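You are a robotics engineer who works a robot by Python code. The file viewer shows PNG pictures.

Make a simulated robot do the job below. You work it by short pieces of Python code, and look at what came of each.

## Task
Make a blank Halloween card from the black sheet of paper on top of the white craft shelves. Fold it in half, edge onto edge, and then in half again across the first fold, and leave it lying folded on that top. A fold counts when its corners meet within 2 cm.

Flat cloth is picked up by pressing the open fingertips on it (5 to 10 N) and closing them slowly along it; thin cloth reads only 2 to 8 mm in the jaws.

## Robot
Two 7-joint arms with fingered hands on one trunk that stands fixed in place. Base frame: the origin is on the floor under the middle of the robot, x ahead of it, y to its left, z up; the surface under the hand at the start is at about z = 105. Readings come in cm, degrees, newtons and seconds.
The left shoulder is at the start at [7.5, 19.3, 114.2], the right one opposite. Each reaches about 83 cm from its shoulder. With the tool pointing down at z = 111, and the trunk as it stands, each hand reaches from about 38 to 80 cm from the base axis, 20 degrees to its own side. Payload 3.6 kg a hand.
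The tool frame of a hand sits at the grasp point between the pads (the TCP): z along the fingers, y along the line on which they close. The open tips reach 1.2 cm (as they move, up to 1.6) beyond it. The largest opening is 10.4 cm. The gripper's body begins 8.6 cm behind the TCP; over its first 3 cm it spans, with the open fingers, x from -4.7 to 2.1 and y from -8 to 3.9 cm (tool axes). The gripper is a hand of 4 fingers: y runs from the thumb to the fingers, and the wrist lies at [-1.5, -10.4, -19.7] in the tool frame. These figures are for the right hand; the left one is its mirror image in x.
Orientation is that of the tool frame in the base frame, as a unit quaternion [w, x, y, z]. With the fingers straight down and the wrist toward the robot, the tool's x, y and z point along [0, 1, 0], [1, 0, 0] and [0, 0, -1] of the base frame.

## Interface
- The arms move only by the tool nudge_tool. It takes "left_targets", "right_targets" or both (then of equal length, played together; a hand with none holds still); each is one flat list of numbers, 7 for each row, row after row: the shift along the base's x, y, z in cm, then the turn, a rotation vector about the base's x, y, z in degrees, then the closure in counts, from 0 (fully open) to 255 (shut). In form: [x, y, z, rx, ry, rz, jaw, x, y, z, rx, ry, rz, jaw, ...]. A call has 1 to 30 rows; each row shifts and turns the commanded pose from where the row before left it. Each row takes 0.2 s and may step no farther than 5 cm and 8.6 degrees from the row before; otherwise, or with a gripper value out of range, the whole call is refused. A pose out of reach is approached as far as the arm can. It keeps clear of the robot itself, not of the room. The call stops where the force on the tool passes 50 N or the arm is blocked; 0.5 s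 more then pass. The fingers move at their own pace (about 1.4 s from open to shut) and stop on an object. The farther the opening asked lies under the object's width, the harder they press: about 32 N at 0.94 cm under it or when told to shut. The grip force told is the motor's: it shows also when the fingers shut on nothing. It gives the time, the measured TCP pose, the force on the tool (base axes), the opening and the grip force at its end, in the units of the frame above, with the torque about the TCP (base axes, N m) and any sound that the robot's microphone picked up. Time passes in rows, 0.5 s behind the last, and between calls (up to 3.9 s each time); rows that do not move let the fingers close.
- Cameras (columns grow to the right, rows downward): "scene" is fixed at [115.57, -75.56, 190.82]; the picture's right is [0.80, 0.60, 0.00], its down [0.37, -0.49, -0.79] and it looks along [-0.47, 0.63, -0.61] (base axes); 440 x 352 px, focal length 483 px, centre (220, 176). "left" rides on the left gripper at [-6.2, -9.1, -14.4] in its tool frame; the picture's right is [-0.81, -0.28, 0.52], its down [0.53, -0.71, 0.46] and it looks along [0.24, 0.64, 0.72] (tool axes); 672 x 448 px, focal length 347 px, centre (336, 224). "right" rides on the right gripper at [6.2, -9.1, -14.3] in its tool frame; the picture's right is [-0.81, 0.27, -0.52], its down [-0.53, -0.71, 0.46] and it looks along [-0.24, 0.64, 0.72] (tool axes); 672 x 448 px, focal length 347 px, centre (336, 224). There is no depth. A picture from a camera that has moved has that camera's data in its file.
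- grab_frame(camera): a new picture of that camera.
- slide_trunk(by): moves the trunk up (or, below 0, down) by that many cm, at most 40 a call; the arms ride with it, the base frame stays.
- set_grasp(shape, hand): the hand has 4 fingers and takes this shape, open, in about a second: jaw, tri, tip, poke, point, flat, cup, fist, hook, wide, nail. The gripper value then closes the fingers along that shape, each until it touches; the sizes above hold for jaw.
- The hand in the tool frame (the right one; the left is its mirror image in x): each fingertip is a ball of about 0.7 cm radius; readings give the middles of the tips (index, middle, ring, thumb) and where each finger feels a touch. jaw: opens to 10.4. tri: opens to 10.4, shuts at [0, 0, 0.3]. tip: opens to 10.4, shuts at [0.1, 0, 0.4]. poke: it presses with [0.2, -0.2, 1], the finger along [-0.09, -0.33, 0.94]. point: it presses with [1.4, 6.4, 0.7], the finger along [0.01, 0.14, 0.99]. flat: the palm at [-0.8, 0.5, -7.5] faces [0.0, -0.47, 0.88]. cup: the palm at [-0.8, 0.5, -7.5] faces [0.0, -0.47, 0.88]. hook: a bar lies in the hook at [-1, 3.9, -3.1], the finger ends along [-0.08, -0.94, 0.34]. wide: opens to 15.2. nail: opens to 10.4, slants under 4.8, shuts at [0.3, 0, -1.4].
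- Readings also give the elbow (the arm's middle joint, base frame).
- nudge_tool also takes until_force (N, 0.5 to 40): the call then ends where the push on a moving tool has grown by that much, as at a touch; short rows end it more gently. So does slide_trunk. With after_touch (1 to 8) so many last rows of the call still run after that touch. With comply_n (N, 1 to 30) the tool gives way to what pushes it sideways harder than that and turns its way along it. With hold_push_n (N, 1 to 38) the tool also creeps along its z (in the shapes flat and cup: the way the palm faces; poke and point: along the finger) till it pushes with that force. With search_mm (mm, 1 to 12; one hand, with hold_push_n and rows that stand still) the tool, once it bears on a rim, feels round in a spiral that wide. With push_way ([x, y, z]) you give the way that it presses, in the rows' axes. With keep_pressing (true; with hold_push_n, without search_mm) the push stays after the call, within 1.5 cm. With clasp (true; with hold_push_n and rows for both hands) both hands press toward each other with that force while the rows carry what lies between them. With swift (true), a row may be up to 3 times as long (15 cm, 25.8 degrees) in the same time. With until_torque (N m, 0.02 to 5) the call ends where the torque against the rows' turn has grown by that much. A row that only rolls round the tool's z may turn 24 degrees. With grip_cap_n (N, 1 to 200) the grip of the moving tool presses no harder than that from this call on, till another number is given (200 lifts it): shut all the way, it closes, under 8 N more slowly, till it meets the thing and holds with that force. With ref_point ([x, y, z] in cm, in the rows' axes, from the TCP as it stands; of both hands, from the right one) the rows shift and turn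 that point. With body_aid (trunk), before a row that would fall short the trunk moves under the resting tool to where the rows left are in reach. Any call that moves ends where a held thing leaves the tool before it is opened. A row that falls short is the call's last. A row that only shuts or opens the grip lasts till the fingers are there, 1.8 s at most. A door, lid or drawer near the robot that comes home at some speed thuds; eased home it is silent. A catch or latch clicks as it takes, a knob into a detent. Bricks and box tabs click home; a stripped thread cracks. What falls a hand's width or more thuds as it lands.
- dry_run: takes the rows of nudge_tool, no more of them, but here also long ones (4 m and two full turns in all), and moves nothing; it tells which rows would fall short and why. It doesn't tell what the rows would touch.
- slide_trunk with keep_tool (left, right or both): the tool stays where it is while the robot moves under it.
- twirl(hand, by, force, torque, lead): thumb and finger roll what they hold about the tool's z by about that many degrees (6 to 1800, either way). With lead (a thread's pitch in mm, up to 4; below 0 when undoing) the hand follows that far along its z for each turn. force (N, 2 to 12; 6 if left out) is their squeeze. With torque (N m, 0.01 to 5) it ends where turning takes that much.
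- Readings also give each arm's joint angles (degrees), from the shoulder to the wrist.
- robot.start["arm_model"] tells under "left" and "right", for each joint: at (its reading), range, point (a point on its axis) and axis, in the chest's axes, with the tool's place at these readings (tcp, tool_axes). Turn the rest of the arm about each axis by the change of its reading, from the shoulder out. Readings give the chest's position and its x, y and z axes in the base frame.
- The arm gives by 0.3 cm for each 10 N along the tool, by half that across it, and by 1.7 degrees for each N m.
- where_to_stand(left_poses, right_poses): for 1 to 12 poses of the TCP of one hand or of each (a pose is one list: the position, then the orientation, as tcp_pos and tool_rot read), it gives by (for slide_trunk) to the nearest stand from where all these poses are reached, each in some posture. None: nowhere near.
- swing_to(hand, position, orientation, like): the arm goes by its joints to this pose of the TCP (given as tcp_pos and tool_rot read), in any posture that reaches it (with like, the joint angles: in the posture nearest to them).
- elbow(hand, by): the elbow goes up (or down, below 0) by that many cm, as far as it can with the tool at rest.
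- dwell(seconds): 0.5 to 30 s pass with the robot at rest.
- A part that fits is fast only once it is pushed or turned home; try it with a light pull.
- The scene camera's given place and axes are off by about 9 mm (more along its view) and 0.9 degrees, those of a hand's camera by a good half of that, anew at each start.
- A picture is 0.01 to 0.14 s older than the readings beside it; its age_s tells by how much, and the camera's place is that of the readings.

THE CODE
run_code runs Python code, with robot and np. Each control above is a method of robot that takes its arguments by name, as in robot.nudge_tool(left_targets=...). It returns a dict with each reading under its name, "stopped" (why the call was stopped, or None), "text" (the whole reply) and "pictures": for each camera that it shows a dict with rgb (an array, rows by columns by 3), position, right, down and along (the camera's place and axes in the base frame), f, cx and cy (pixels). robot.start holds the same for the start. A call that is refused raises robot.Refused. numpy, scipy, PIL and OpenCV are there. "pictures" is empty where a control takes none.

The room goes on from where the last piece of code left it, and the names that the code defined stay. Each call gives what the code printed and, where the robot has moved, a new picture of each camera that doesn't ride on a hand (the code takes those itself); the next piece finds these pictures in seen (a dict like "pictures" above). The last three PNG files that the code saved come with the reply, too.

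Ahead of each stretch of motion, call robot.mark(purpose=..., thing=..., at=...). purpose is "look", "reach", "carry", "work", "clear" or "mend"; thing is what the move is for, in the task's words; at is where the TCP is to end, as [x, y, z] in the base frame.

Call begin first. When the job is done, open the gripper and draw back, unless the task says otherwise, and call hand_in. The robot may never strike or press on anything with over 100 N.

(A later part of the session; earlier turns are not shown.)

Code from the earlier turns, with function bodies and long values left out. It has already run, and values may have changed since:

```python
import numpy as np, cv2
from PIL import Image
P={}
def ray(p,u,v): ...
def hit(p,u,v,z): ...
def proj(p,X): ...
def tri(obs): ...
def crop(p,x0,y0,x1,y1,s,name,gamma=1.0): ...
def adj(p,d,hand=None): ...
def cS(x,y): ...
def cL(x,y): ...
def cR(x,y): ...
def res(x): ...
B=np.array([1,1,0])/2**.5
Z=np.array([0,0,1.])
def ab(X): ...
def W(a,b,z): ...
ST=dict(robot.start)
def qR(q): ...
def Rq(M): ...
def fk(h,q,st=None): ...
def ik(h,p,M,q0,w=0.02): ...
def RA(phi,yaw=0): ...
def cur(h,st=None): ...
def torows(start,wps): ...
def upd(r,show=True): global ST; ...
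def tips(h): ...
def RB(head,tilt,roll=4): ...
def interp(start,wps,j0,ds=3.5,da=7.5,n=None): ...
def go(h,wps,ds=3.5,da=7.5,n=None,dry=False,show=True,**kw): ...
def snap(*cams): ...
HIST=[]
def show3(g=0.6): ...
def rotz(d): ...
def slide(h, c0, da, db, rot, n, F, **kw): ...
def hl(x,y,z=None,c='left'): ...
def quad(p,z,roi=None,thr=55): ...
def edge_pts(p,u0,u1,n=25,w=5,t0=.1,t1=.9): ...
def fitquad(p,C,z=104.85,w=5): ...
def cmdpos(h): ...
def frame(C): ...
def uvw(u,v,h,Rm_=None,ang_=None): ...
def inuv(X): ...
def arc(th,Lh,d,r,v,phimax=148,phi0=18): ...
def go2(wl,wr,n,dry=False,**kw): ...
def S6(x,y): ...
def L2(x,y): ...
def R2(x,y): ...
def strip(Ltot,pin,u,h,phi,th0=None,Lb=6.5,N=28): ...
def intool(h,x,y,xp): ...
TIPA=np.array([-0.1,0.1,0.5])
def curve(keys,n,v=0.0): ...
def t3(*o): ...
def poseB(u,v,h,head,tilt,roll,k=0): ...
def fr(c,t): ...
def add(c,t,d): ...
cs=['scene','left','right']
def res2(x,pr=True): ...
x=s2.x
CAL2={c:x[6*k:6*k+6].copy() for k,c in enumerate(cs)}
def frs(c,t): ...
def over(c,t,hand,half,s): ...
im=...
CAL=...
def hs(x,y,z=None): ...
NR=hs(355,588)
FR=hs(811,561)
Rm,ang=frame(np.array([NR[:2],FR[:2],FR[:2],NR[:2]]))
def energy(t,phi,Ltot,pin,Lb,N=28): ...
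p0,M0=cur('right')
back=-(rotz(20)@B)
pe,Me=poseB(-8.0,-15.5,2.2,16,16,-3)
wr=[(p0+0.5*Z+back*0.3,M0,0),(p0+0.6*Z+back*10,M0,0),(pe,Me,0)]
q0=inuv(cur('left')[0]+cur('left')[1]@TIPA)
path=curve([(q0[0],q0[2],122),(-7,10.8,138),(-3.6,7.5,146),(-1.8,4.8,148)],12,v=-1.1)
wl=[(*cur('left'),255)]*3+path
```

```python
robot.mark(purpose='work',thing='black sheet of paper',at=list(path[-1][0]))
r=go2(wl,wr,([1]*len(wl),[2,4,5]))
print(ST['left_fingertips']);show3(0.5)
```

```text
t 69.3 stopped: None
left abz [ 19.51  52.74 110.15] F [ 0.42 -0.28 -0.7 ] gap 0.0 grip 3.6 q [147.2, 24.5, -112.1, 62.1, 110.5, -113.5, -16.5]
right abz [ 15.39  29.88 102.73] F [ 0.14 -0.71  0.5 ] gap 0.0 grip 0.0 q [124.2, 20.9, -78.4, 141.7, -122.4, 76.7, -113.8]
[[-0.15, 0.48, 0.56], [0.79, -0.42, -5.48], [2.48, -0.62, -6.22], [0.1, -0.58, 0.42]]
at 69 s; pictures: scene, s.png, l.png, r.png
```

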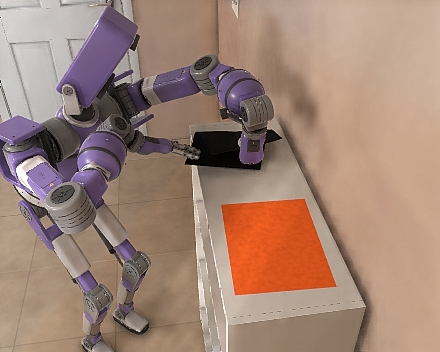

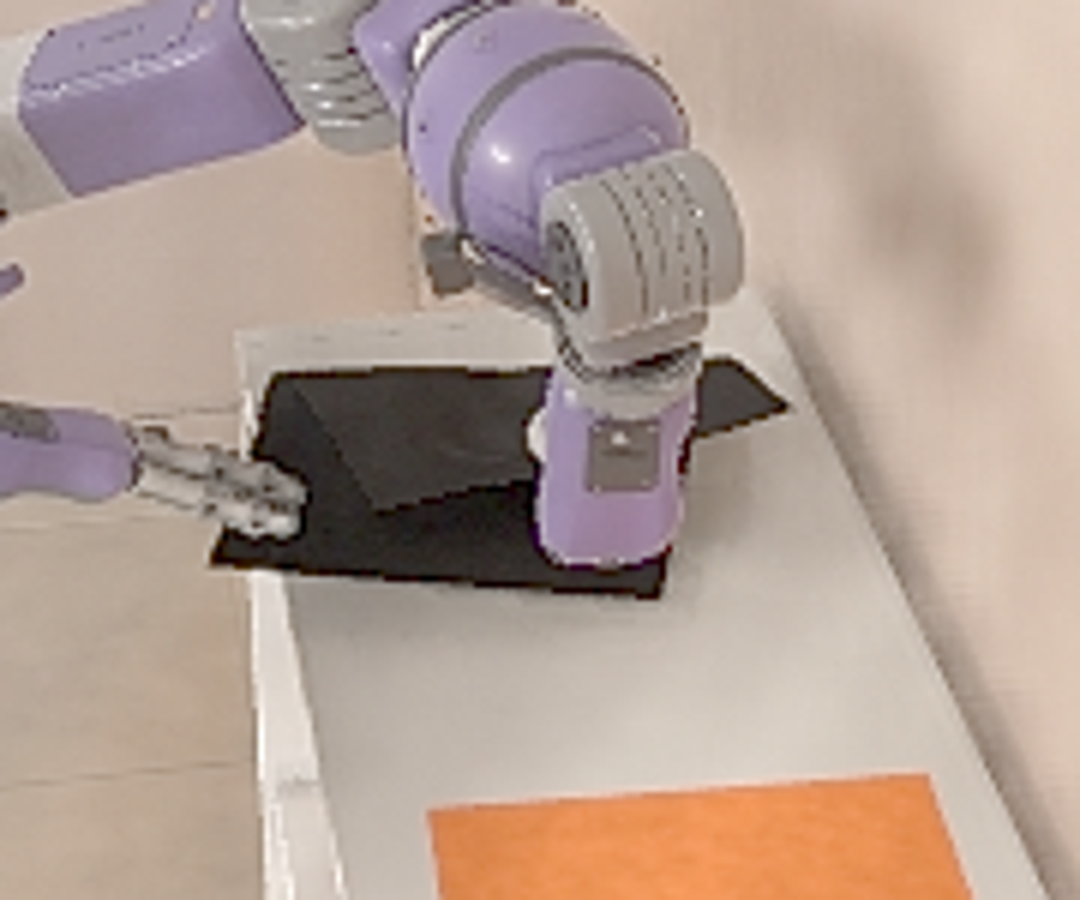

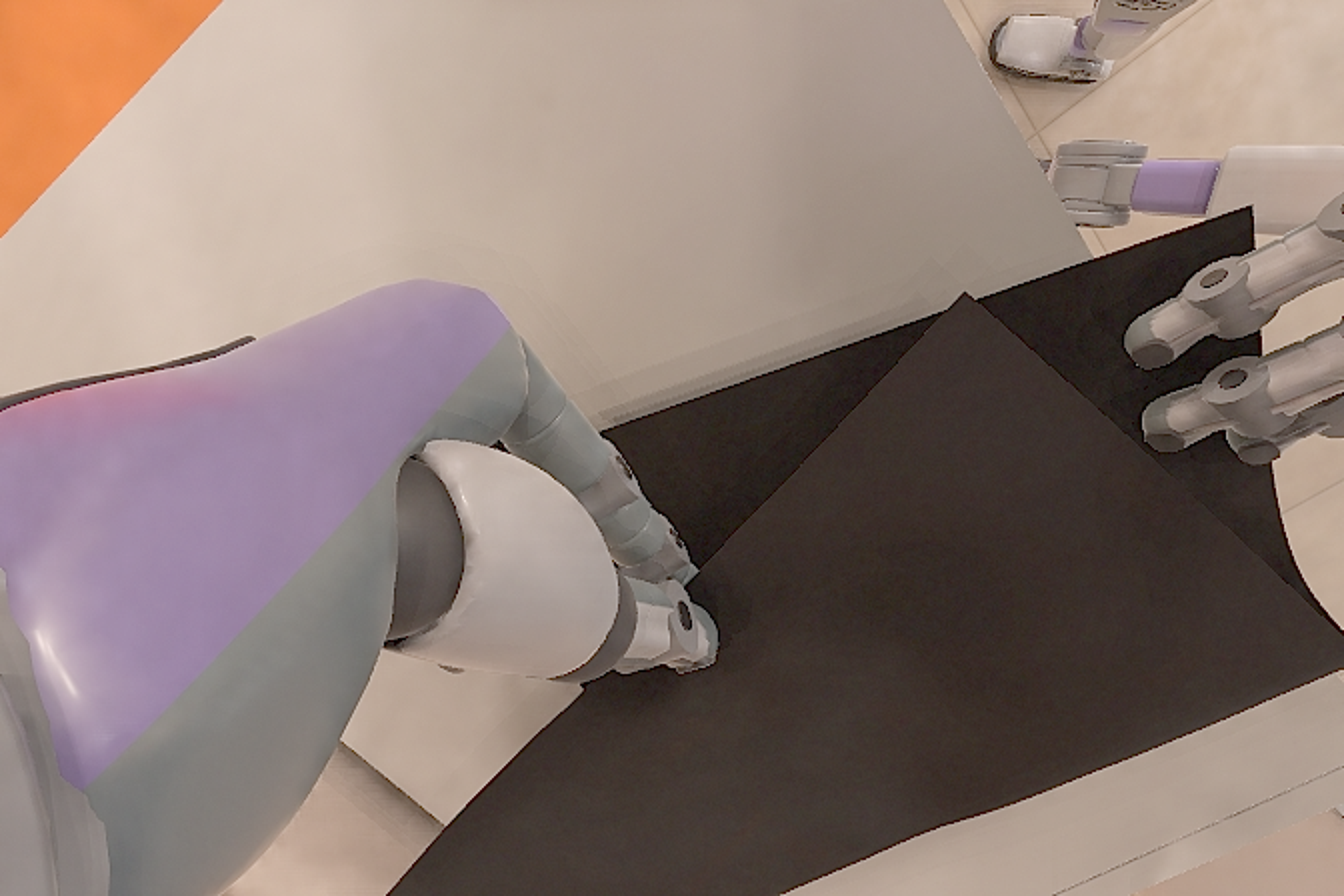

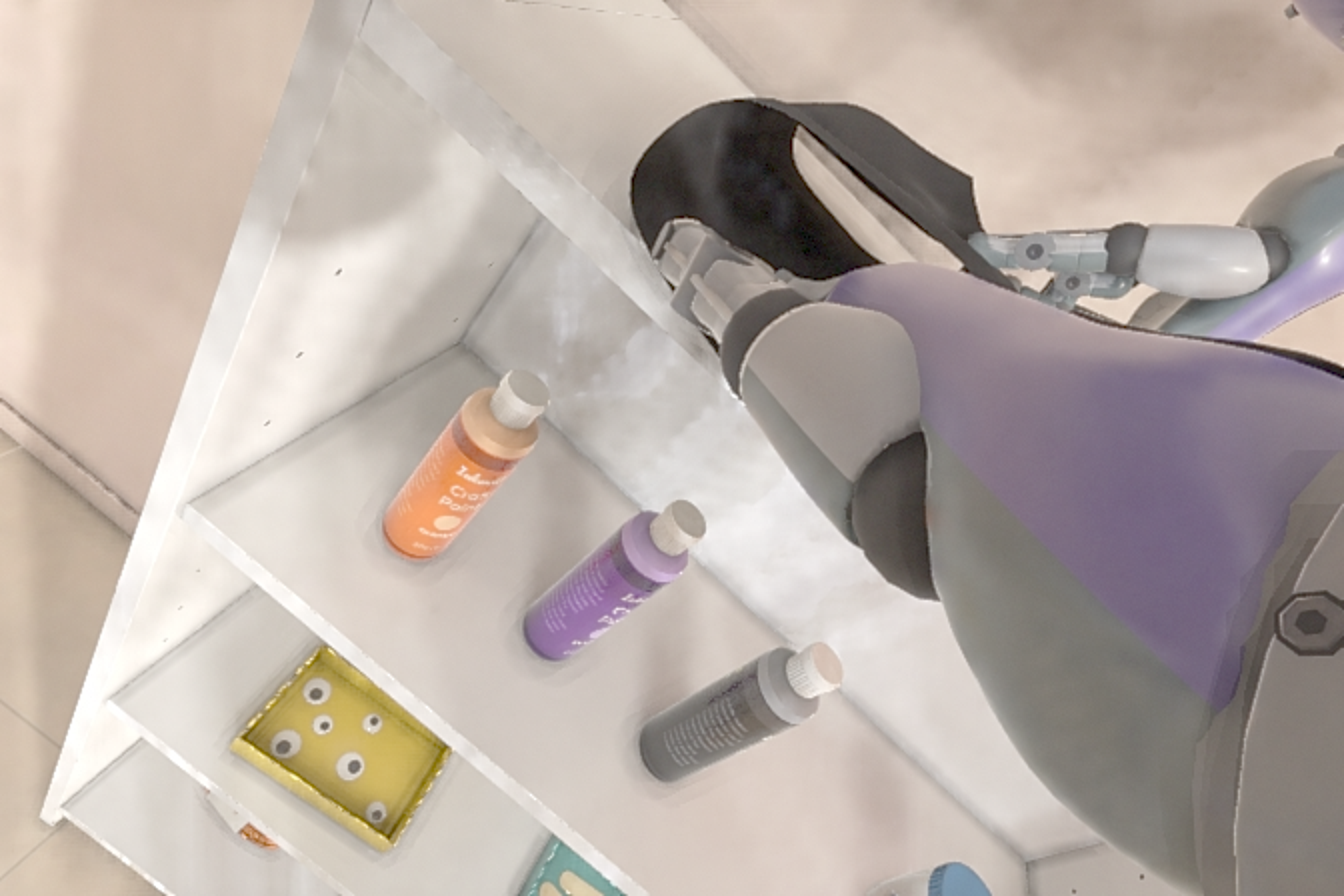

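```python
def t3a(*o):
    X,e=tri(list(o));return ab(X),e
print('NR',t3a(S6(209,566),L2(1252,206)),hs(209,566));print('FR',hs(661,599))
print('edge L',[hl(x,y,104.95) for x,y in [(1252,206),(1095,258),(980,298),(600,432)]])
print('NL',t3a(S6(381,512),L2(965,292)));print('FL ray',[ab(hit(P['scene'],150+792/6,70+408/6,z)) for z in (108,109,110,111)])
print('pinch',ab(cur('left')[0]+cur('left')[1]@TIPA));print(tips('right'))
print('fold sil',[hl(x,y,107.3) for x,y in [(1343,668),(940,828),(780,894)]])
```

```text
NR (array([ 17.12,  35.18, 104.78]), [array([-0.1, -0.1]), array([-0.7,  0. ])]) [ 17.39  35.19 104.95]
FR [ 23.67  56.95 104.95]
edge L [array([ 17.18,  35.25, 104.95]), array([ 18.52,  39.04, 104.95]), array([ 19.52,  42.01, 104.95]), array([ 23.16,  53.08, 104.95])]
NL (array([ 21.89,  43.33, 110.48]), [array([-0., -0.]), array([-0.2,  0. ])])
FL ray [array([ 12.5 ,  66.23, 108.  ]), array([ 13.97,  65.78, 109.  ]), array([ 15.45,  65.32, 110.  ]), array([ 16.93,  64.87, 111.  ])]
pinch [ 19.13  52.67 109.8 ]
[[ 12.14  38.01 106.5 ]
 [ 14.08  39.77 106.78]
 [ 16.27  39.28 106.72]
 [ 10.07  33.49 108.25]]
fold sil [array([  4.05,  39.7 , 107.3 ]), array([  5.5 ,  52.64, 107.3 ]), array([  6.09,  58.93, 107.3 ])]
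at 69 s; pictures: none, as the robot has not moved
```

```python
p,M=cur('left');pp=p+M@TIPA
print(proj(P['left'],pp)*2,[hl(x,y,110.2) for x,y in [(965,292),(840,425),(697,575),(582,692),(520,750),(388,895)]])
Rm,ang=np.array([20.45,46.15]),-17.6
print(inuv(pp),[inuv(W(*t)) for t in tips('right')])
FT=np.array(ST['right_fingertips']);print(FT)
pB,MB=cur('right');pB=pB+W(0,2.0,-1.1)
def poseA(u,v,h,ph): M=RA(ph,ang);return (uvw(u,v,h)-M@TIPA,M,255)
wl=[(*cur('left'),255),poseA(-0.8,-1.2,4.8,146),poseA(-0.8,-1.2,4.8,146),poseA(-0.8,-1.2,2,146)]
wr=[(pB,MB,0),(pB,MB,0),(pB+W(2,-7,1),MB,0),(*poseB(-10,-13,7,25,12,-3),0)]
for u,v,h in [(-12,0,7),(-12,0,1.2),(-14.6,0,0.7),(-14.6,8,0.7),(-14.6,-9,0.7)]:
    wr.append((*poseB(u,v,h,25,14,0,k=1),0));wl.append(wl[-1])
print(robot.dry_run(left_targets=torows(cur('left'),wl),right_targets=torows(cur('right'),wr))['text'])
```

```text
[690.23 602.89] [array([ 21.79,  43.27, 110.2 ]), array([ 20.96,  46.92, 110.2 ]), array([ 19.87,  51.86, 110.2 ]), array([ 18.92,  56.53, 110.2 ]), array([ 18.47,  59.26, 110.2 ]), array([ 16.71,  66.69, 110.2 ])]
[-3.23  5.81  4.8 ] [array([ -5.46, -10.27,   1.5 ]), array([-4.15, -8.01,  1.78]), array([-1.91, -7.81,  1.72]), array([ -6.06, -15.21,   3.25])]
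[[ 1.18  9.23 -2.08]
 [-1.1  10.53 -1.98]
 [-3.13  9.56 -1.99]
 [ 4.08  5.72 -4.74]]
right hand would fall short: row 3, 4, 5, 9 (row 3: joint 4 at its end (1 is at the shoulder); short by 4.1 cm and 0.0 degrees; the last pose is in reach with the trunk moved by 10.0 cm; with body_aid the robot looks for a place from which the rows are in reach)
left fingertips at the last pose, as now bent (base frame): [[45.6, 18.1, 106.7], [48.5, 14.6, 110.8], [50.3, 14.9, 111.3], [45.6, 18.7, 107.6]]
right fingertips at the last pose, as now bent (base frame): [[29.9, 27.5, 105.6], [32.5, 27.1, 105.8], [33.5, 25.0, 105.5], [25.1, 26.0, 107.2]]
at 69 s; pictures: scene
```

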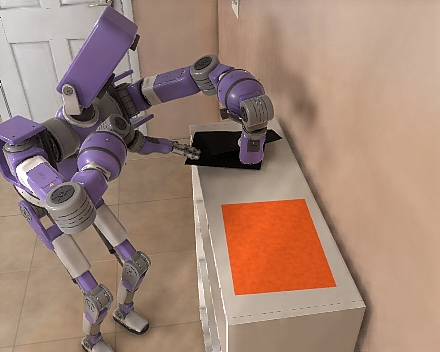

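```python
pB,MB=cur('right')
robot.mark(purpose='mend',thing='black sheet of paper',at=list(pB+W(1.6,7.8,-1.1)))
r=go('right',[(pB+W(0,1.3,-0.5),MB,0),(pB+W(0,1.4,-1.8),MB,0)],n=[2,5],until_force=3)
t=tips('right');print(t)
c=(t[1]+t[2])/2
r=slide('right',c[:2],1.6,6.4,12.5,10,5)
print(tips('right'));show3(0.5)
```

```text
t 71.5 stopped: stopped in row 7 (right hand): the force on the tool changed by as much as was asked; the commanded pose now lies on the row's line, as far along as the tool got
left abz [ 19.47  52.71 110.08] F [-0.07 -0.49  0.1 ] gap 0.0 grip 3.8 q [147.2, 24.6, -112.1, 62.3, 110.5, -113.4, -16.3]
right abz [ 15.35  31.4  101.67] F [-0.28  0.   -0.4 ] gap 0.0 grip 0.0 q [122.6, 19.8, -80.4, 139.5, -125.6, 75.4, -114.7]
[[ 12.12  39.8  105.68]
 [ 14.06  41.26 105.81]
 [ 16.48  40.78 105.66]
 [ 10.05  34.98 107.23]]
t 74.1 stopped: None
left abz [ 19.47  52.69 110.09] F [ 0.28 -0.28 -0.6 ] gap 0.0 grip 4.0 q [147.2, 24.6, -112.1, 62.3, 110.5, -113.4, -16.4]
right abz [ 19.04  38.04 101.26] F [-1.06  0.49  5.8 ] gap 9.6 grip 0.1 q [119.8, 23.1, -81.3, 121.4, -113.8, 56.1, -146.2]
[[ 13.95  45.43 105.73]
 [ 15.34  47.45 105.67]
 [ 17.91  47.6  105.81]
 [ 13.1   40.3  106.87]]
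at 74 s; pictures: scene, s.png, l.png, r.png
```

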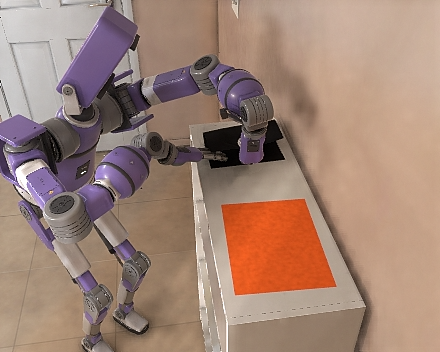

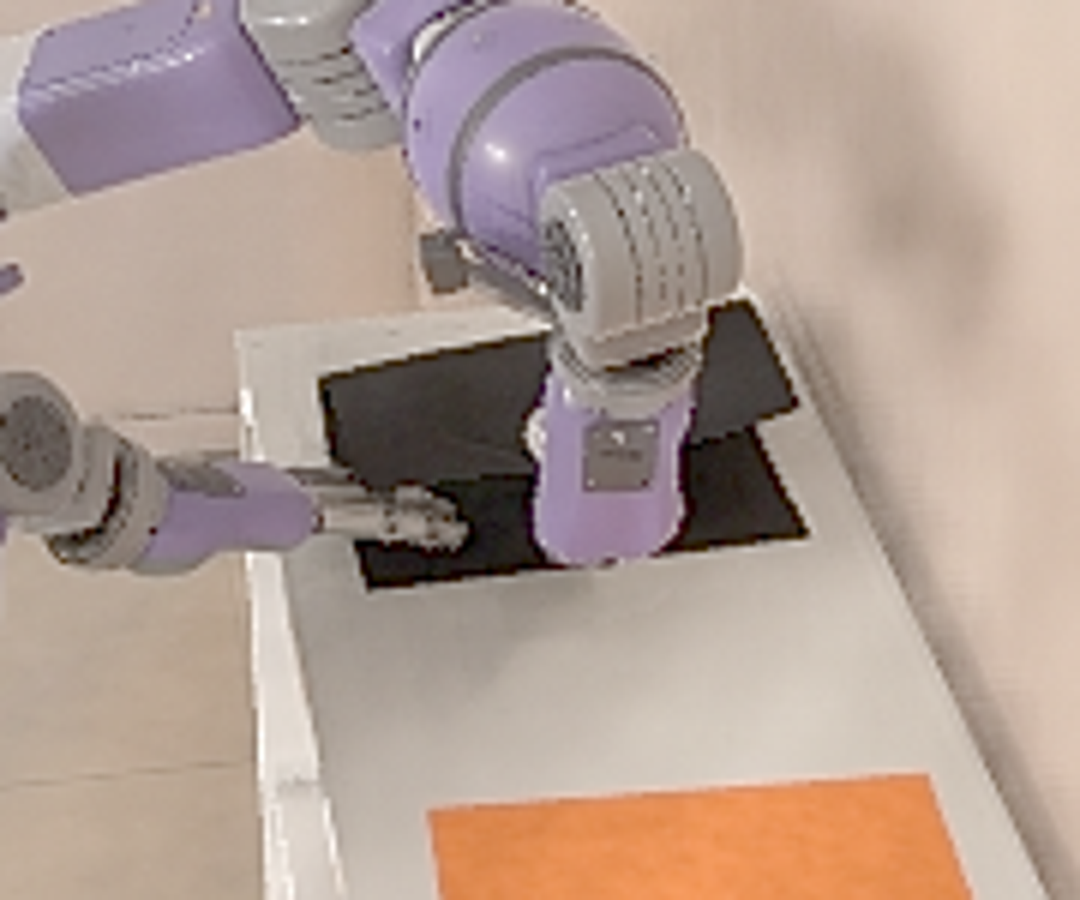

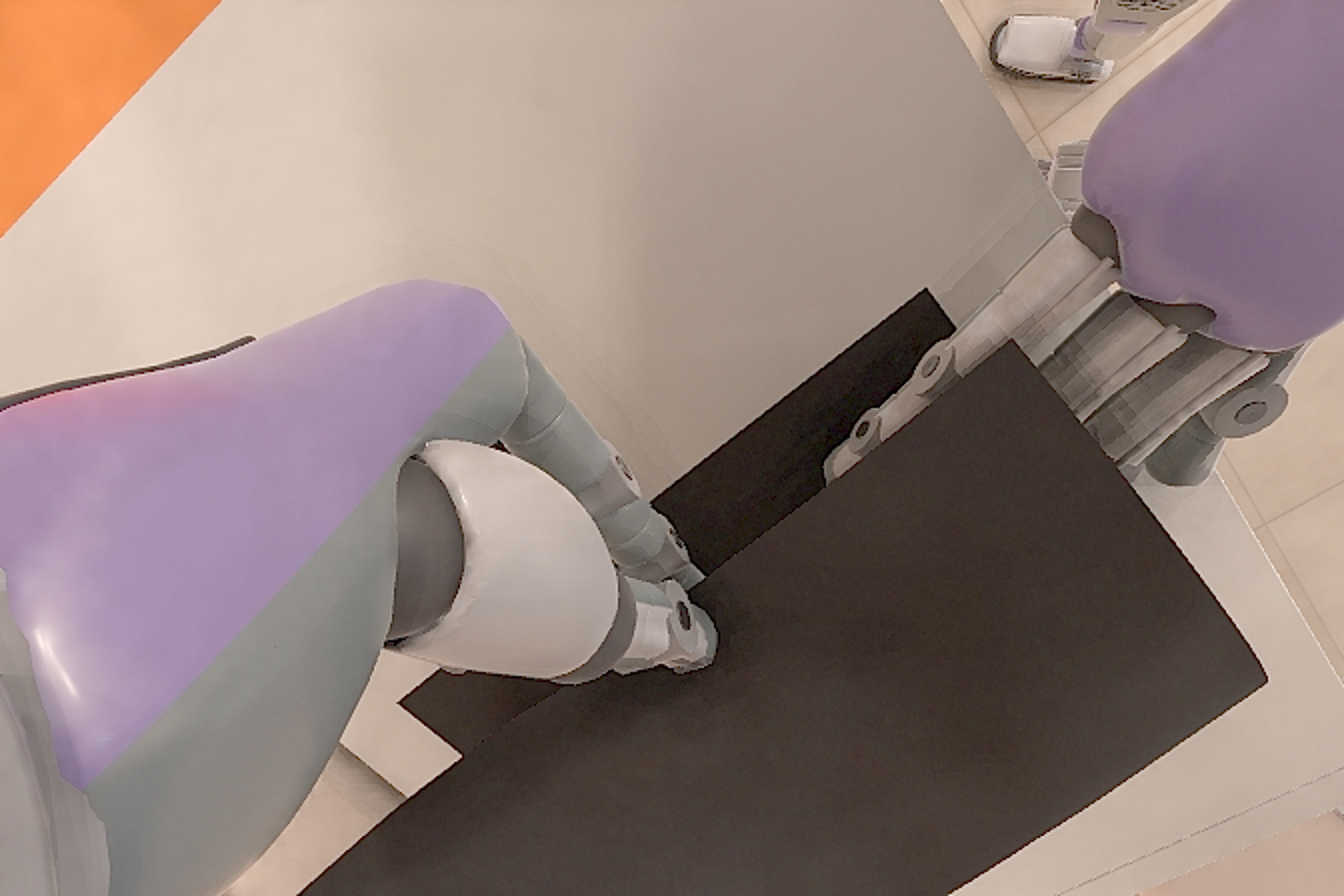

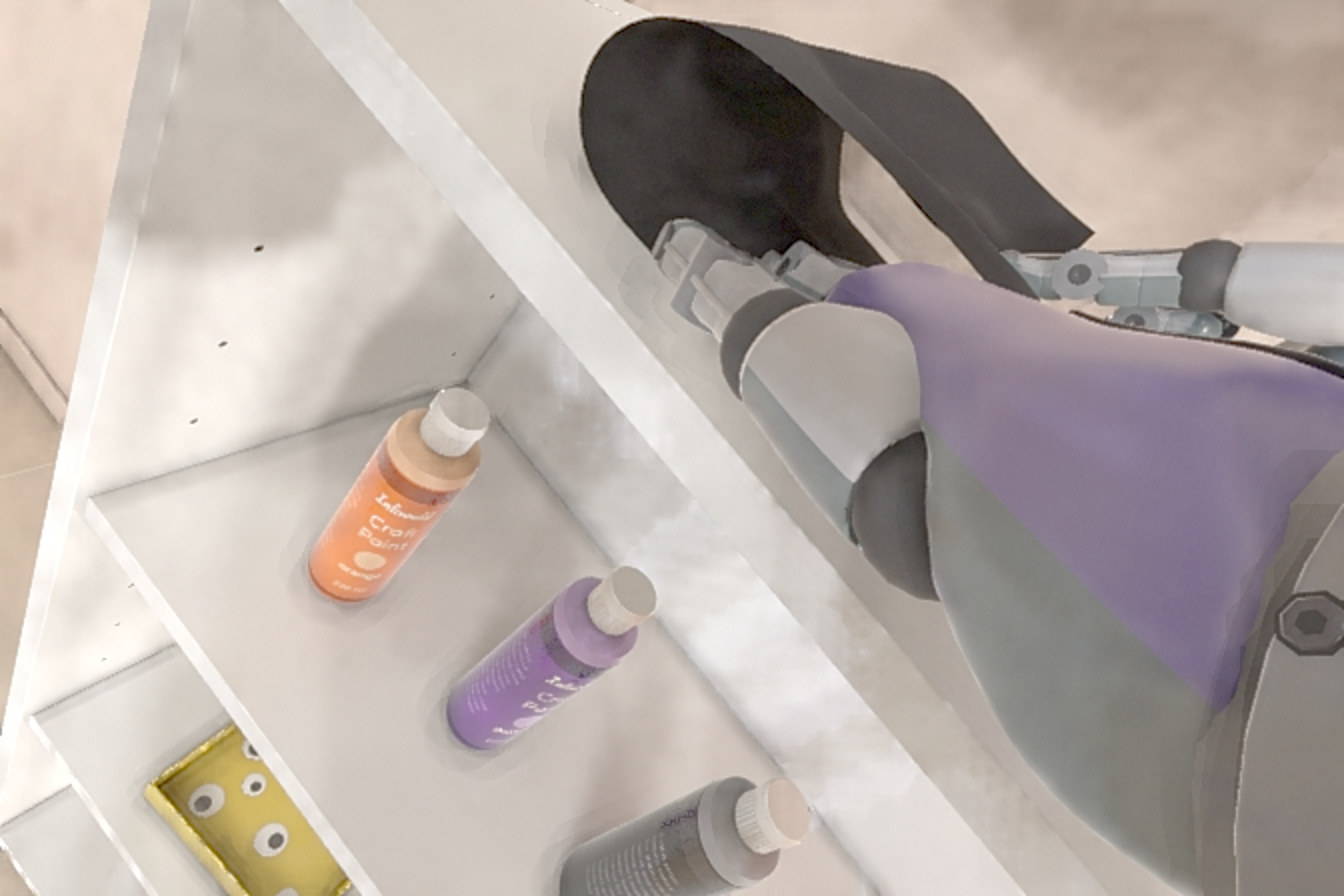

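```python
NR=hl(928,288,104.95);FR=hl(397,704,104.95);print(NR,FR,hs(366,592),hs(810,536))
NR=(NR+hs(366,592))/2;FR=(FR+hs(810,536))/2
Rm,ang=frame(np.array([NR[:2],FR[:2],FR[:2],NR[:2]]));print(Rm,ang)
p,M=cur('left');print('pinch',inuv(p+M@TIPA),[inuv(W(*t)) for t in tips('right')])
print('FL',t3(S6(799,405),R2(1094,235)))
print('edge',[inuv(W(*hl(x,y,110.2))) for x,y in [(1013,339),(830,482),(705,577),(565,685),(462,757),(300,893)]])
print('NL on ray',[inuv(W(*hl(1013,339,z))) for z in (109,109.5,110,110.5)])
print('near side',[inuv(W(*hl(x,y,z))) for x,y,z in [(1135,480,110),(1267,682,107.5),(948,894,107.5)]])
```

```text
[ 20.6   42.96 104.95] [ 19.79  65.98 104.95] [ 20.79  42.66 104.95] [ 19.65  65.55 104.95]
[20.21 54.29] 2.4403252378747564
pinch [-1.19 -1.63  4.74] [array([-6.63, -8.59,  0.73]), array([-5.15, -6.62,  0.67]), array([-2.58, -6.59,  0.81]), array([ -7.7 , -13.67,   1.87])]
FL (array([ 0.17, 10.01,  8.01]), [array([-0. ,  0.4]), array([ 0.5, -1.4])])
edge [array([ -0.44, -11.31,   5.2 ]), array([-0.59, -6.42,  5.2 ]), array([-0.65, -2.57,  5.2 ]), array([-0.76,  2.42,  5.2 ]), array([-0.67,  6.43,  5.2 ]), array([-1.13, 14.57,  5.2 ])]
NL on ray [array([ -1.  , -11.54,   4.  ]), array([ -0.77, -11.45,   4.5 ]), array([ -0.53, -11.35,   5.  ]), array([ -0.3 , -11.25,   5.5 ])]
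near side [array([ -5.17, -11.68,   5.  ]), array([-15.61, -11.93,   2.5 ]), array([-17.36,   0.44,   2.5 ])]
at 74 s; pictures: none, as the robot has not moved
```

```python
FT=np.array([[1.18,9.3,-2.1],[-1.1,10.53,-1.98],[-3.13,9.6,-2.05],[4.08,5.72,-4.74]])
p0,M0=cur('right');back=-(rotz(22)@B)
w1=(p0+1.1*Z+back*0.4,M0,0);w2=(p0+1.2*Z+back*7.6,M0,0);w3=(p0+6*Z+back*7.6,M0,0)
w4=(*poseB(-7,-5,6.5,22,14,-2,k=1),0);w5=(*poseB(-7,0.5,5.0,22,13,-3,k=1),0)
wr=[w1,w2,w3,w4,w5]
wl=[(*cur('left'),255),poseA(-0.85,-1.65,1.7,145)]
go2(wl,wr,([6,7],[2,4,2,3,2]),dry=True)
```

```text
13 every row is in reach
left fingertips at the last pose, as now bent (base frame): [[51.0, 23.2, 106.4], [54.9, 21.0, 110.6], [56.4, 22.0, 111.1], [50.8, 23.8, 107.3]]
right fingertips at the last pose, as now bent (base frame): [[45.4, 29.1, 109.8], [47.9, 29.4, 109.8], [49.7, 27.7, 110.0], [41.1, 26.1, 110.9]]
at 74 s; pictures: scene
```

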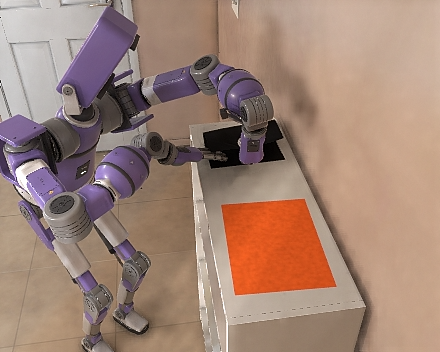

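```python
robot.mark(purpose='work',thing='black sheet of paper',at=list(wl[-1][0]))
r=go2(wl,wr[:3],([5,5],[2,4,3]))
print(ST['left_fingertips']);show3(0.5)
```

```text
t 76.6 stopped: None
left abz [ 19.78  52.82 106.89] F [-0.07  0.78  1.  ] gap 0.0 grip 4.0 q [144.9, 27.2, -111.3, 64.2, 110.7, -109.2, -10.2]
right abz [ 21.98  31.19 107.27] F [0.28 0.99 0.8 ] gap 0.0 grip 0.1 q [127.3, 35.7, -74.0, 130.7, -98.0, 59.6, -149.2]
[[-0.15, 0.48, 0.56], [0.79, -0.42, -5.48], [2.48, -0.62, -6.22], [0.1, -0.58, 0.42]]
at 77 s; pictures: scene, s.png, l.png, r.png
```

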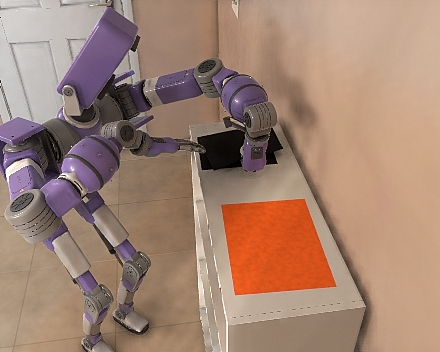

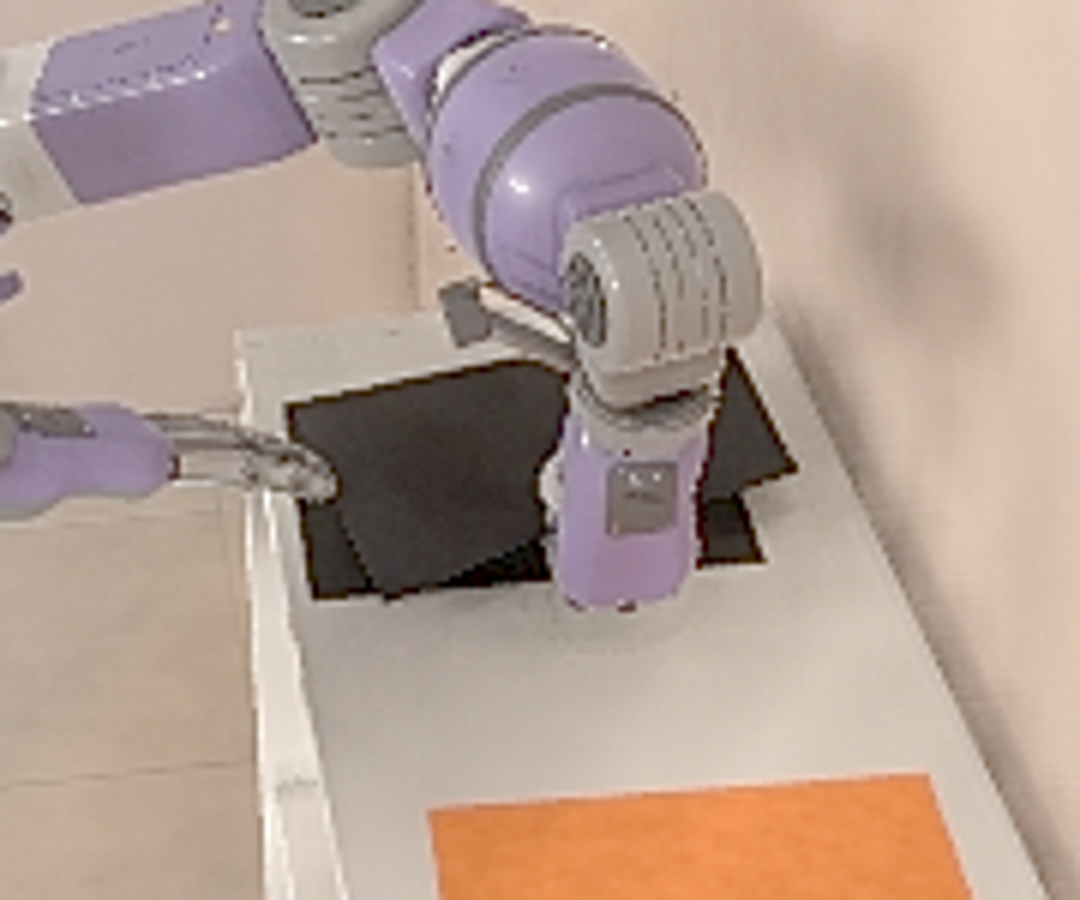

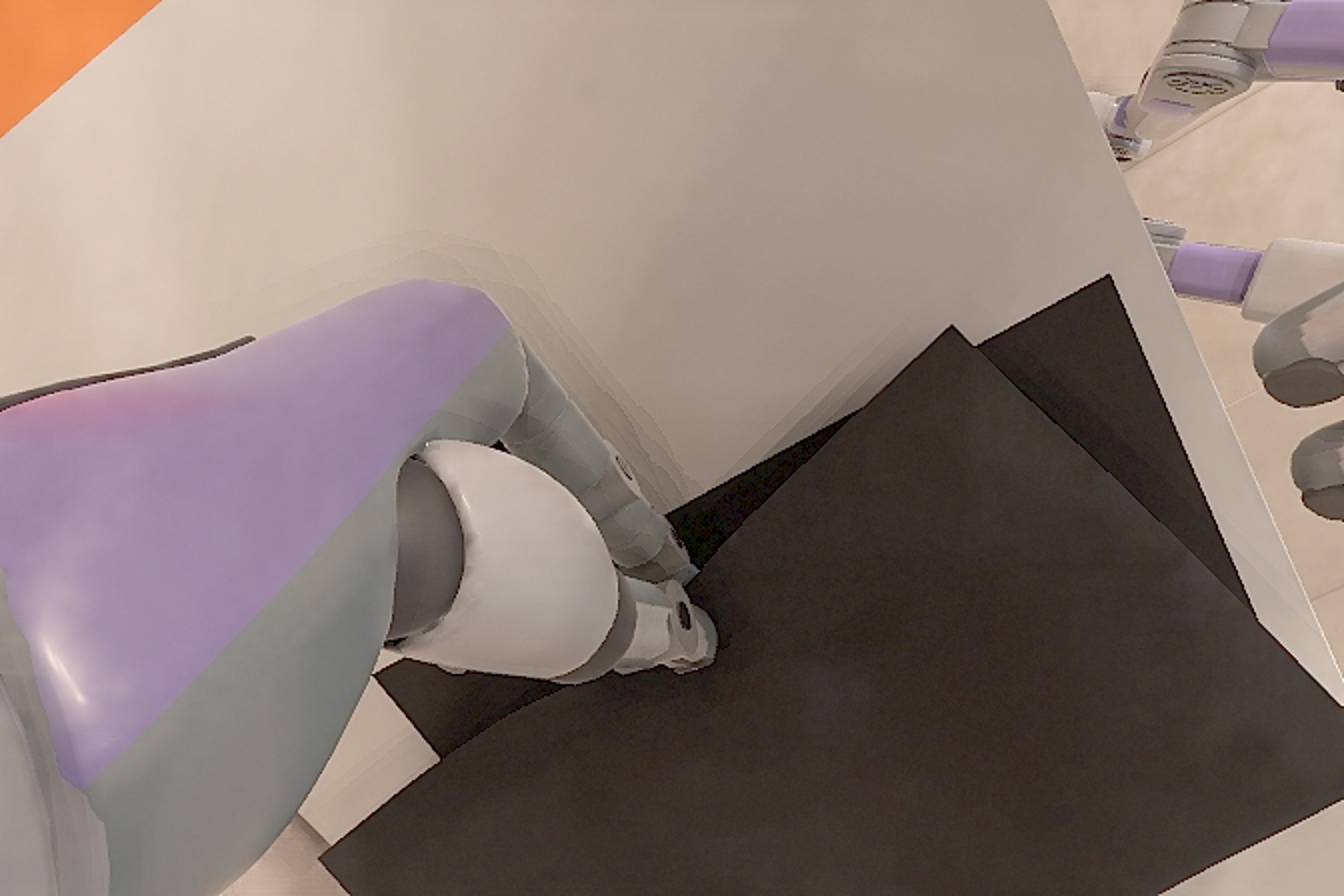

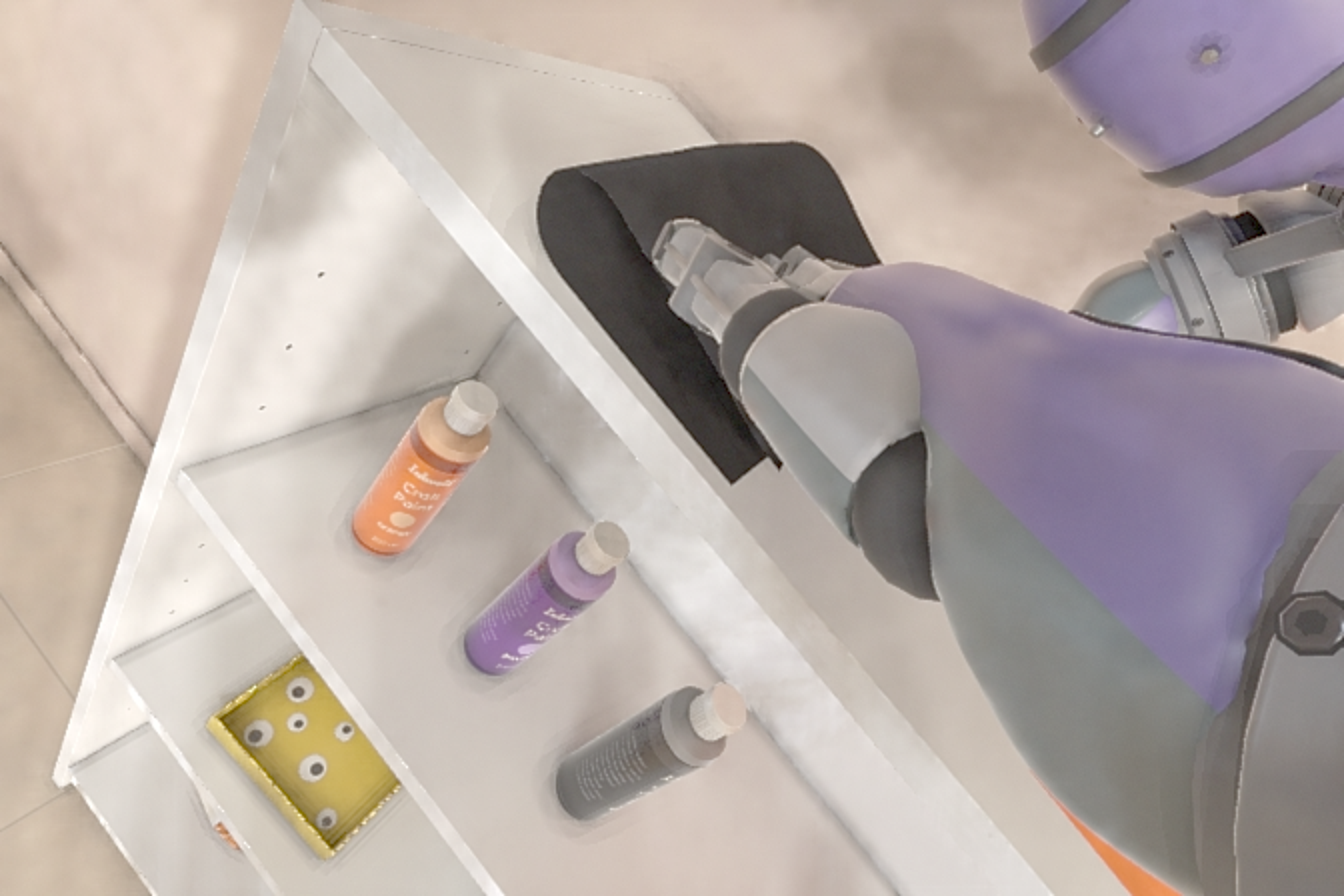

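```python
NR=hl(1109,274,104.95);FR=hl(374,676,104.95);print(NR,FR,hs(312,600),hs(766,562))
Rm,ang=frame(np.array([NR[:2],FR[:2],FR[:2],NR[:2]]));print(Rm,ang)
p,M=cur('left');print('pinch',inuv(p+M@TIPA),[inuv(W(*t)) for t in tips('right')])
print('NL',t3(S6(386,603),L2(952,324),R2(779,470)));print('FL',t3(S6(799,468),L2(318,858)))
print('nose',[inuv(W(*hl(x,y,z))) for x,y,z in [(1343,798,107),(1170,895,107)]])
for x,y in [(545,250),(537,210),(548,175),(580,167),(615,200),(650,260)]:
    o,d=ray(P['right'],x/2,y/2);o2=inuv(o);d2=inuv(o+d)-o2;print(o2+d2*(-11.0-o2[1])/d2[1])
```

```text
[ 21.06  40.36 104.95] [ 21.53  63.37 104.95] [ 21.02  39.94 104.95] [ 21.47  62.81 104.95]
[21.3  51.87] -1.1771748635868176
pinch [-1.88  0.8   1.52] [array([ -4.1 , -13.24,   6.41]), array([ -2.59, -11.27,   6.22]), array([ -0.17, -11.06,   6.67]), array([ -4.88, -18.41,   7.83])]
NL (array([ 0.6 , -8.14, -0.17]), [array([0.6, 0. ]), array([4.6, 1.2]), array([0.2, 1.6])])
FL (array([-2.31, 12.88,  3.98]), [array([ 0. , -0.1]), array([ 0.4, -1. ])])
nose [array([-15.01, -10.84,   2.  ]), array([-16.31,  -5.9 ,   2.  ])]
[-12.36 -11.    -0.25]
[-13.62 -11.     0.67]
[-14.03 -11.     2.06]
[-13.08 -11.     3.32]
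[-11.16 -11.     3.53]
[ -8.62 -11.     3.04]
at 77 s; pictures: none, as the robot has not moved
```

```python
Rm=np.array([21.3,51.75])
w=poseA(-0.85,-1.75,1.9,144)
robot.mark(purpose='work',thing='black sheet of paper',at=list(w[0]))
r=go('left',[w],n=[5])
print(ST['left_fingertips']);show3(0.5)
```

```text
t 78.0 stopped: None
left abz [ 20.84  50.03 107.53] F [ 0.21  0.07 -0.4 ] gap 0.0 grip 3.8 q [146.0, 26.9, -110.2, 70.4, 112.2, -107.7, -6.3]
right abz [ 21.98  31.18 107.24] F [ 0.21 -1.06  0.1 ] gap 0.0 grip 0.1 q [126.8, 35.8, -74.3, 130.8, -98.5, 59.4, -149.2]
[[-0.15, 0.48, 0.56], [0.79, -0.42, -5.48], [2.48, -0.62, -6.22], [0.1, -0.58, 0.42]]
at 78 s; pictures: scene, s.png, l.png, r.png
```

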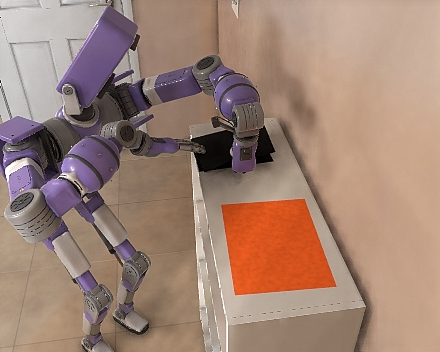

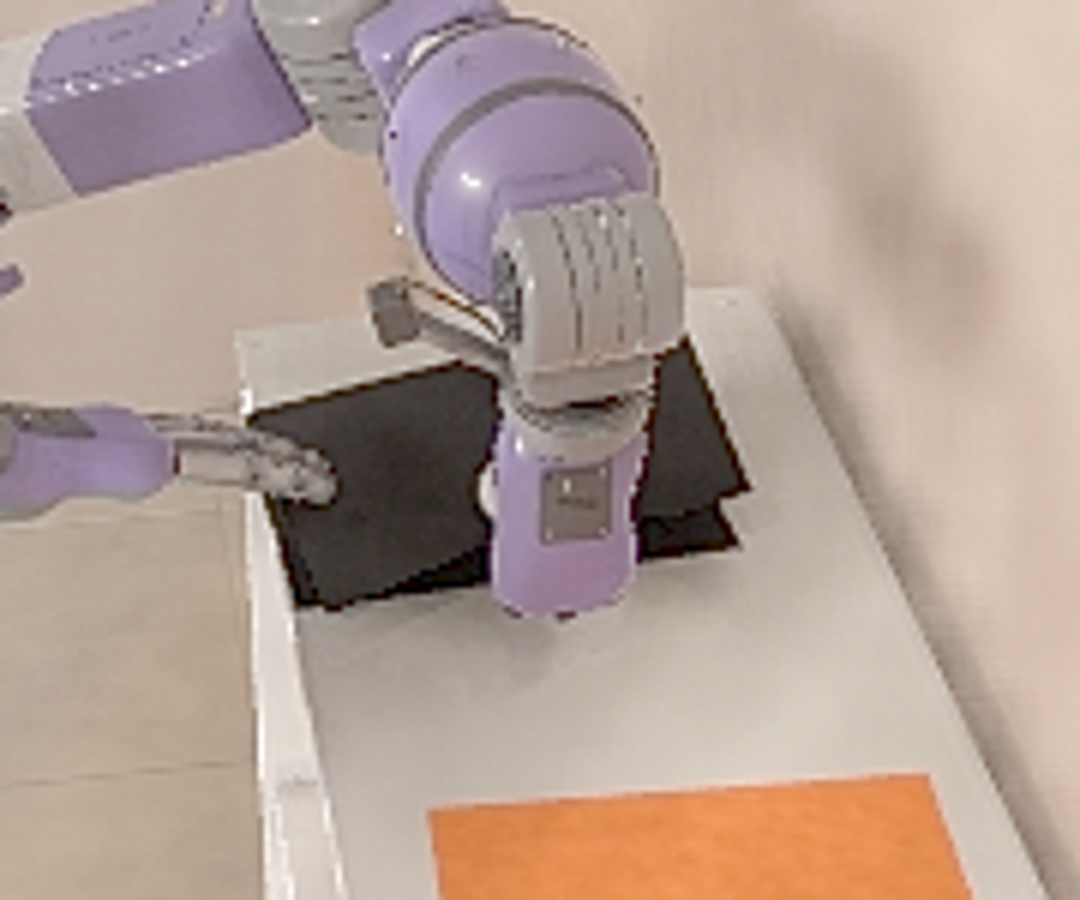

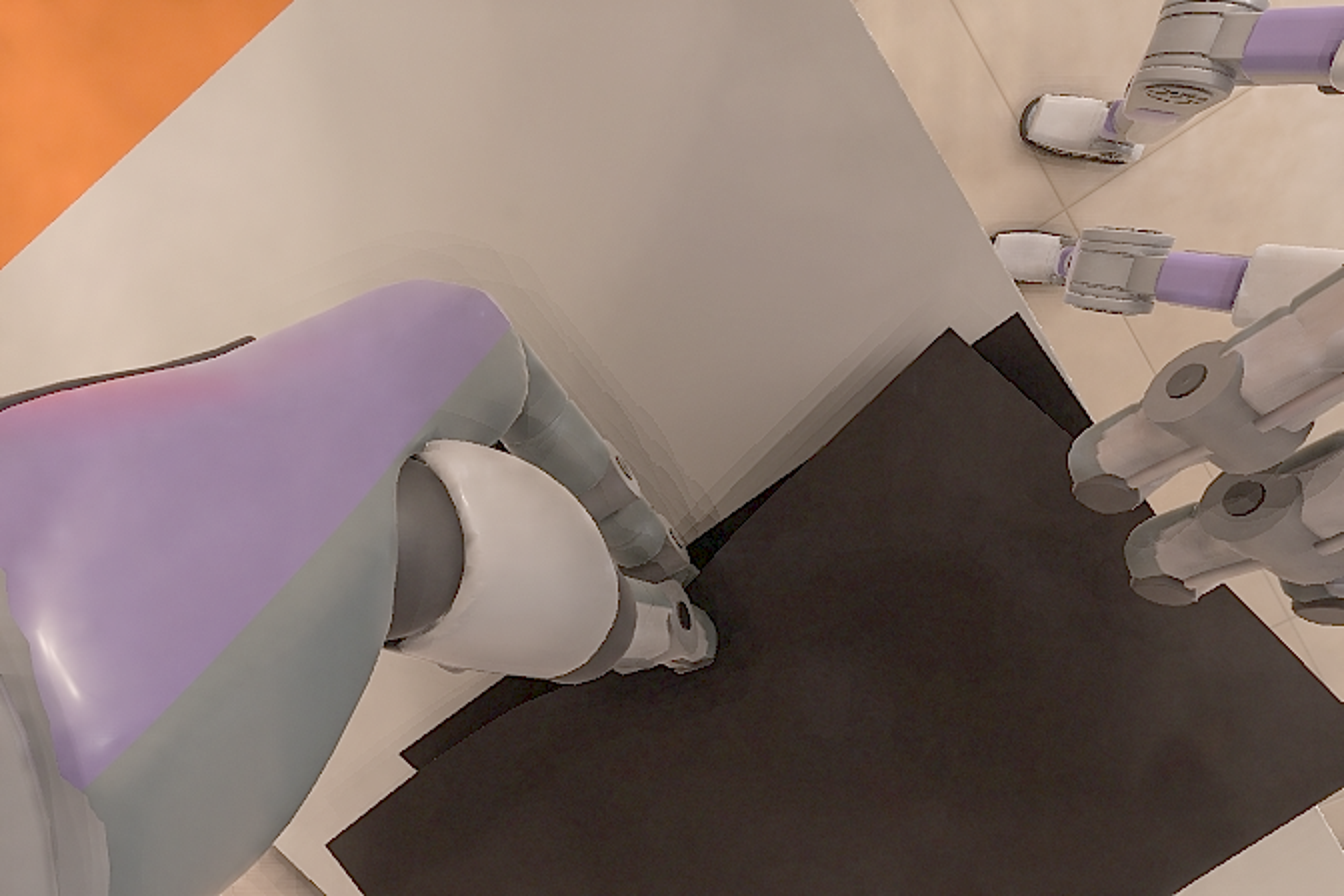

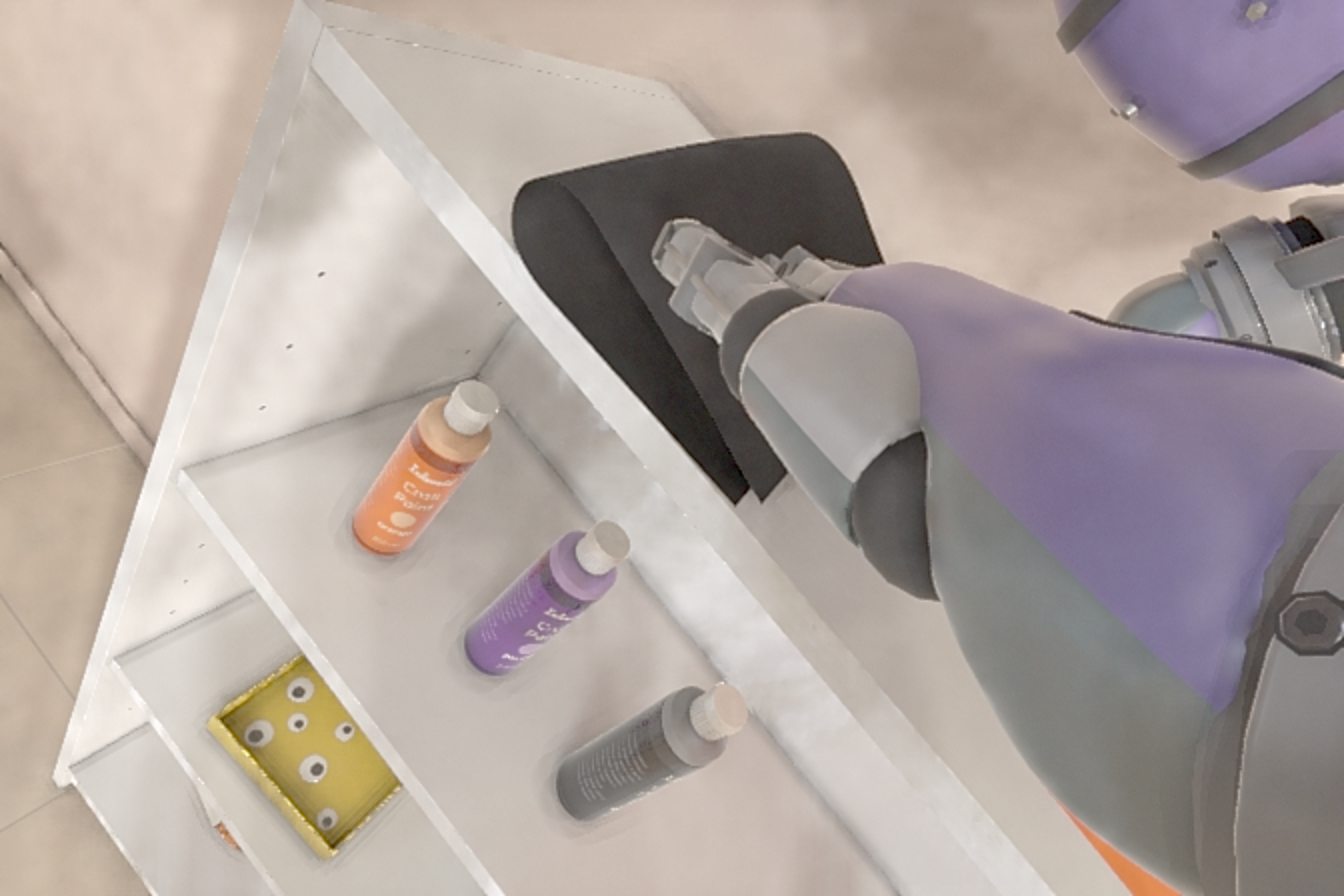

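```python
NR=hl(1018,312,104.95);FR=hl(399,753,104.95);print(NR,FR,hs(296,608),hs(742,547))
Rm,ang=frame(np.array([NR[:2],FR[:2],FR[:2],NR[:2]]));print(Rm,ang)
p,M=cur('left');print('pinch',inuv(p+M@TIPA),[inuv(W(*t)) for t in tips('right')])
print('NL',t3(S6(333,611),L2(949,327),R2(762,503)));print('FL',t3(S6(751,490),L2(325,846)));print('NR',t3(L2(1018,312),R2(737,505)))
print('nose',[inuv(W(*hl(x,y,z))) for x,y,z in [(1343,790,107),(1170,895,107)]])
print('edge',[inuv(W(*hl(x,y,z))) for x,y,z in [(800,468,106.6),(700,572,107.2),(560,686,107.6)]])
```

```text
[ 21.66  39.35 104.95] [ 20.15  62.32 104.95] [ 21.55  39.09 104.95] [ 20.03  61.92 104.95]
[20.91 50.83] 3.763886647653997
pinch [-0.47 -0.87  2.15] [array([ -4.77, -11.85,   6.38]), array([ -3.09, -10.01,   6.19]), array([ -0.66, -10.01,   6.64]), array([ -5.99, -16.92,   7.8 ])]
NL (array([  0.6 , -10.03,  -0.04]), [array([0.1, 0.1]), array([1.6, 2. ]), array([0.7, 1. ])])
FL (array([ 0.52, 11.16,  4.01]), [array([ 0.1, -0.3]), array([ 0.8, -2.1])])
NR (array([ -0.09, -11.48,  -0.02]), [array([0.7, 2. ]), array([0.5, 1.3])])
nose [array([-15.18, -10.93,   2.  ]), array([-16.08,  -5.7 ,   2.  ])]
edge [array([ 0.55, -5.14,  1.6 ]), array([ 0.05, -1.59,  2.2 ]), array([-0.18,  3.39,  2.6 ])]
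at 78 s; pictures: none, as the robot has not moved
```

```python
Rm=np.array([20.9,50.75])
w=poseA(-1.0,-2.4,2.0,144)
r=go('left',[w],n=[4])
print(ST['left_fingertips']);show3(0.5)
```

```text
t 79.3 stopped: None
left abz [ 20.41  48.47 107.4 ] F [-0.42 -0.   -0.6 ] gap 0.0 grip 4.6 q [146.4, 28.3, -109.8, 74.1, 113.7, -107.4, 0.3]
right abz [ 21.98  31.18 107.25] F [ 0.28  1.13 -0.1 ] gap 0.0 grip 0.0 q [126.8, 35.8, -74.3, 130.8, -98.5, 59.4, -149.2]
[[-0.15, 0.48, 0.56], [0.79, -0.42, -5.48], [2.48, -0.62, -6.22], [0.1, -0.58, 0.42]]
at 79 s; pictures: scene, s.png, l.png, r.png
```

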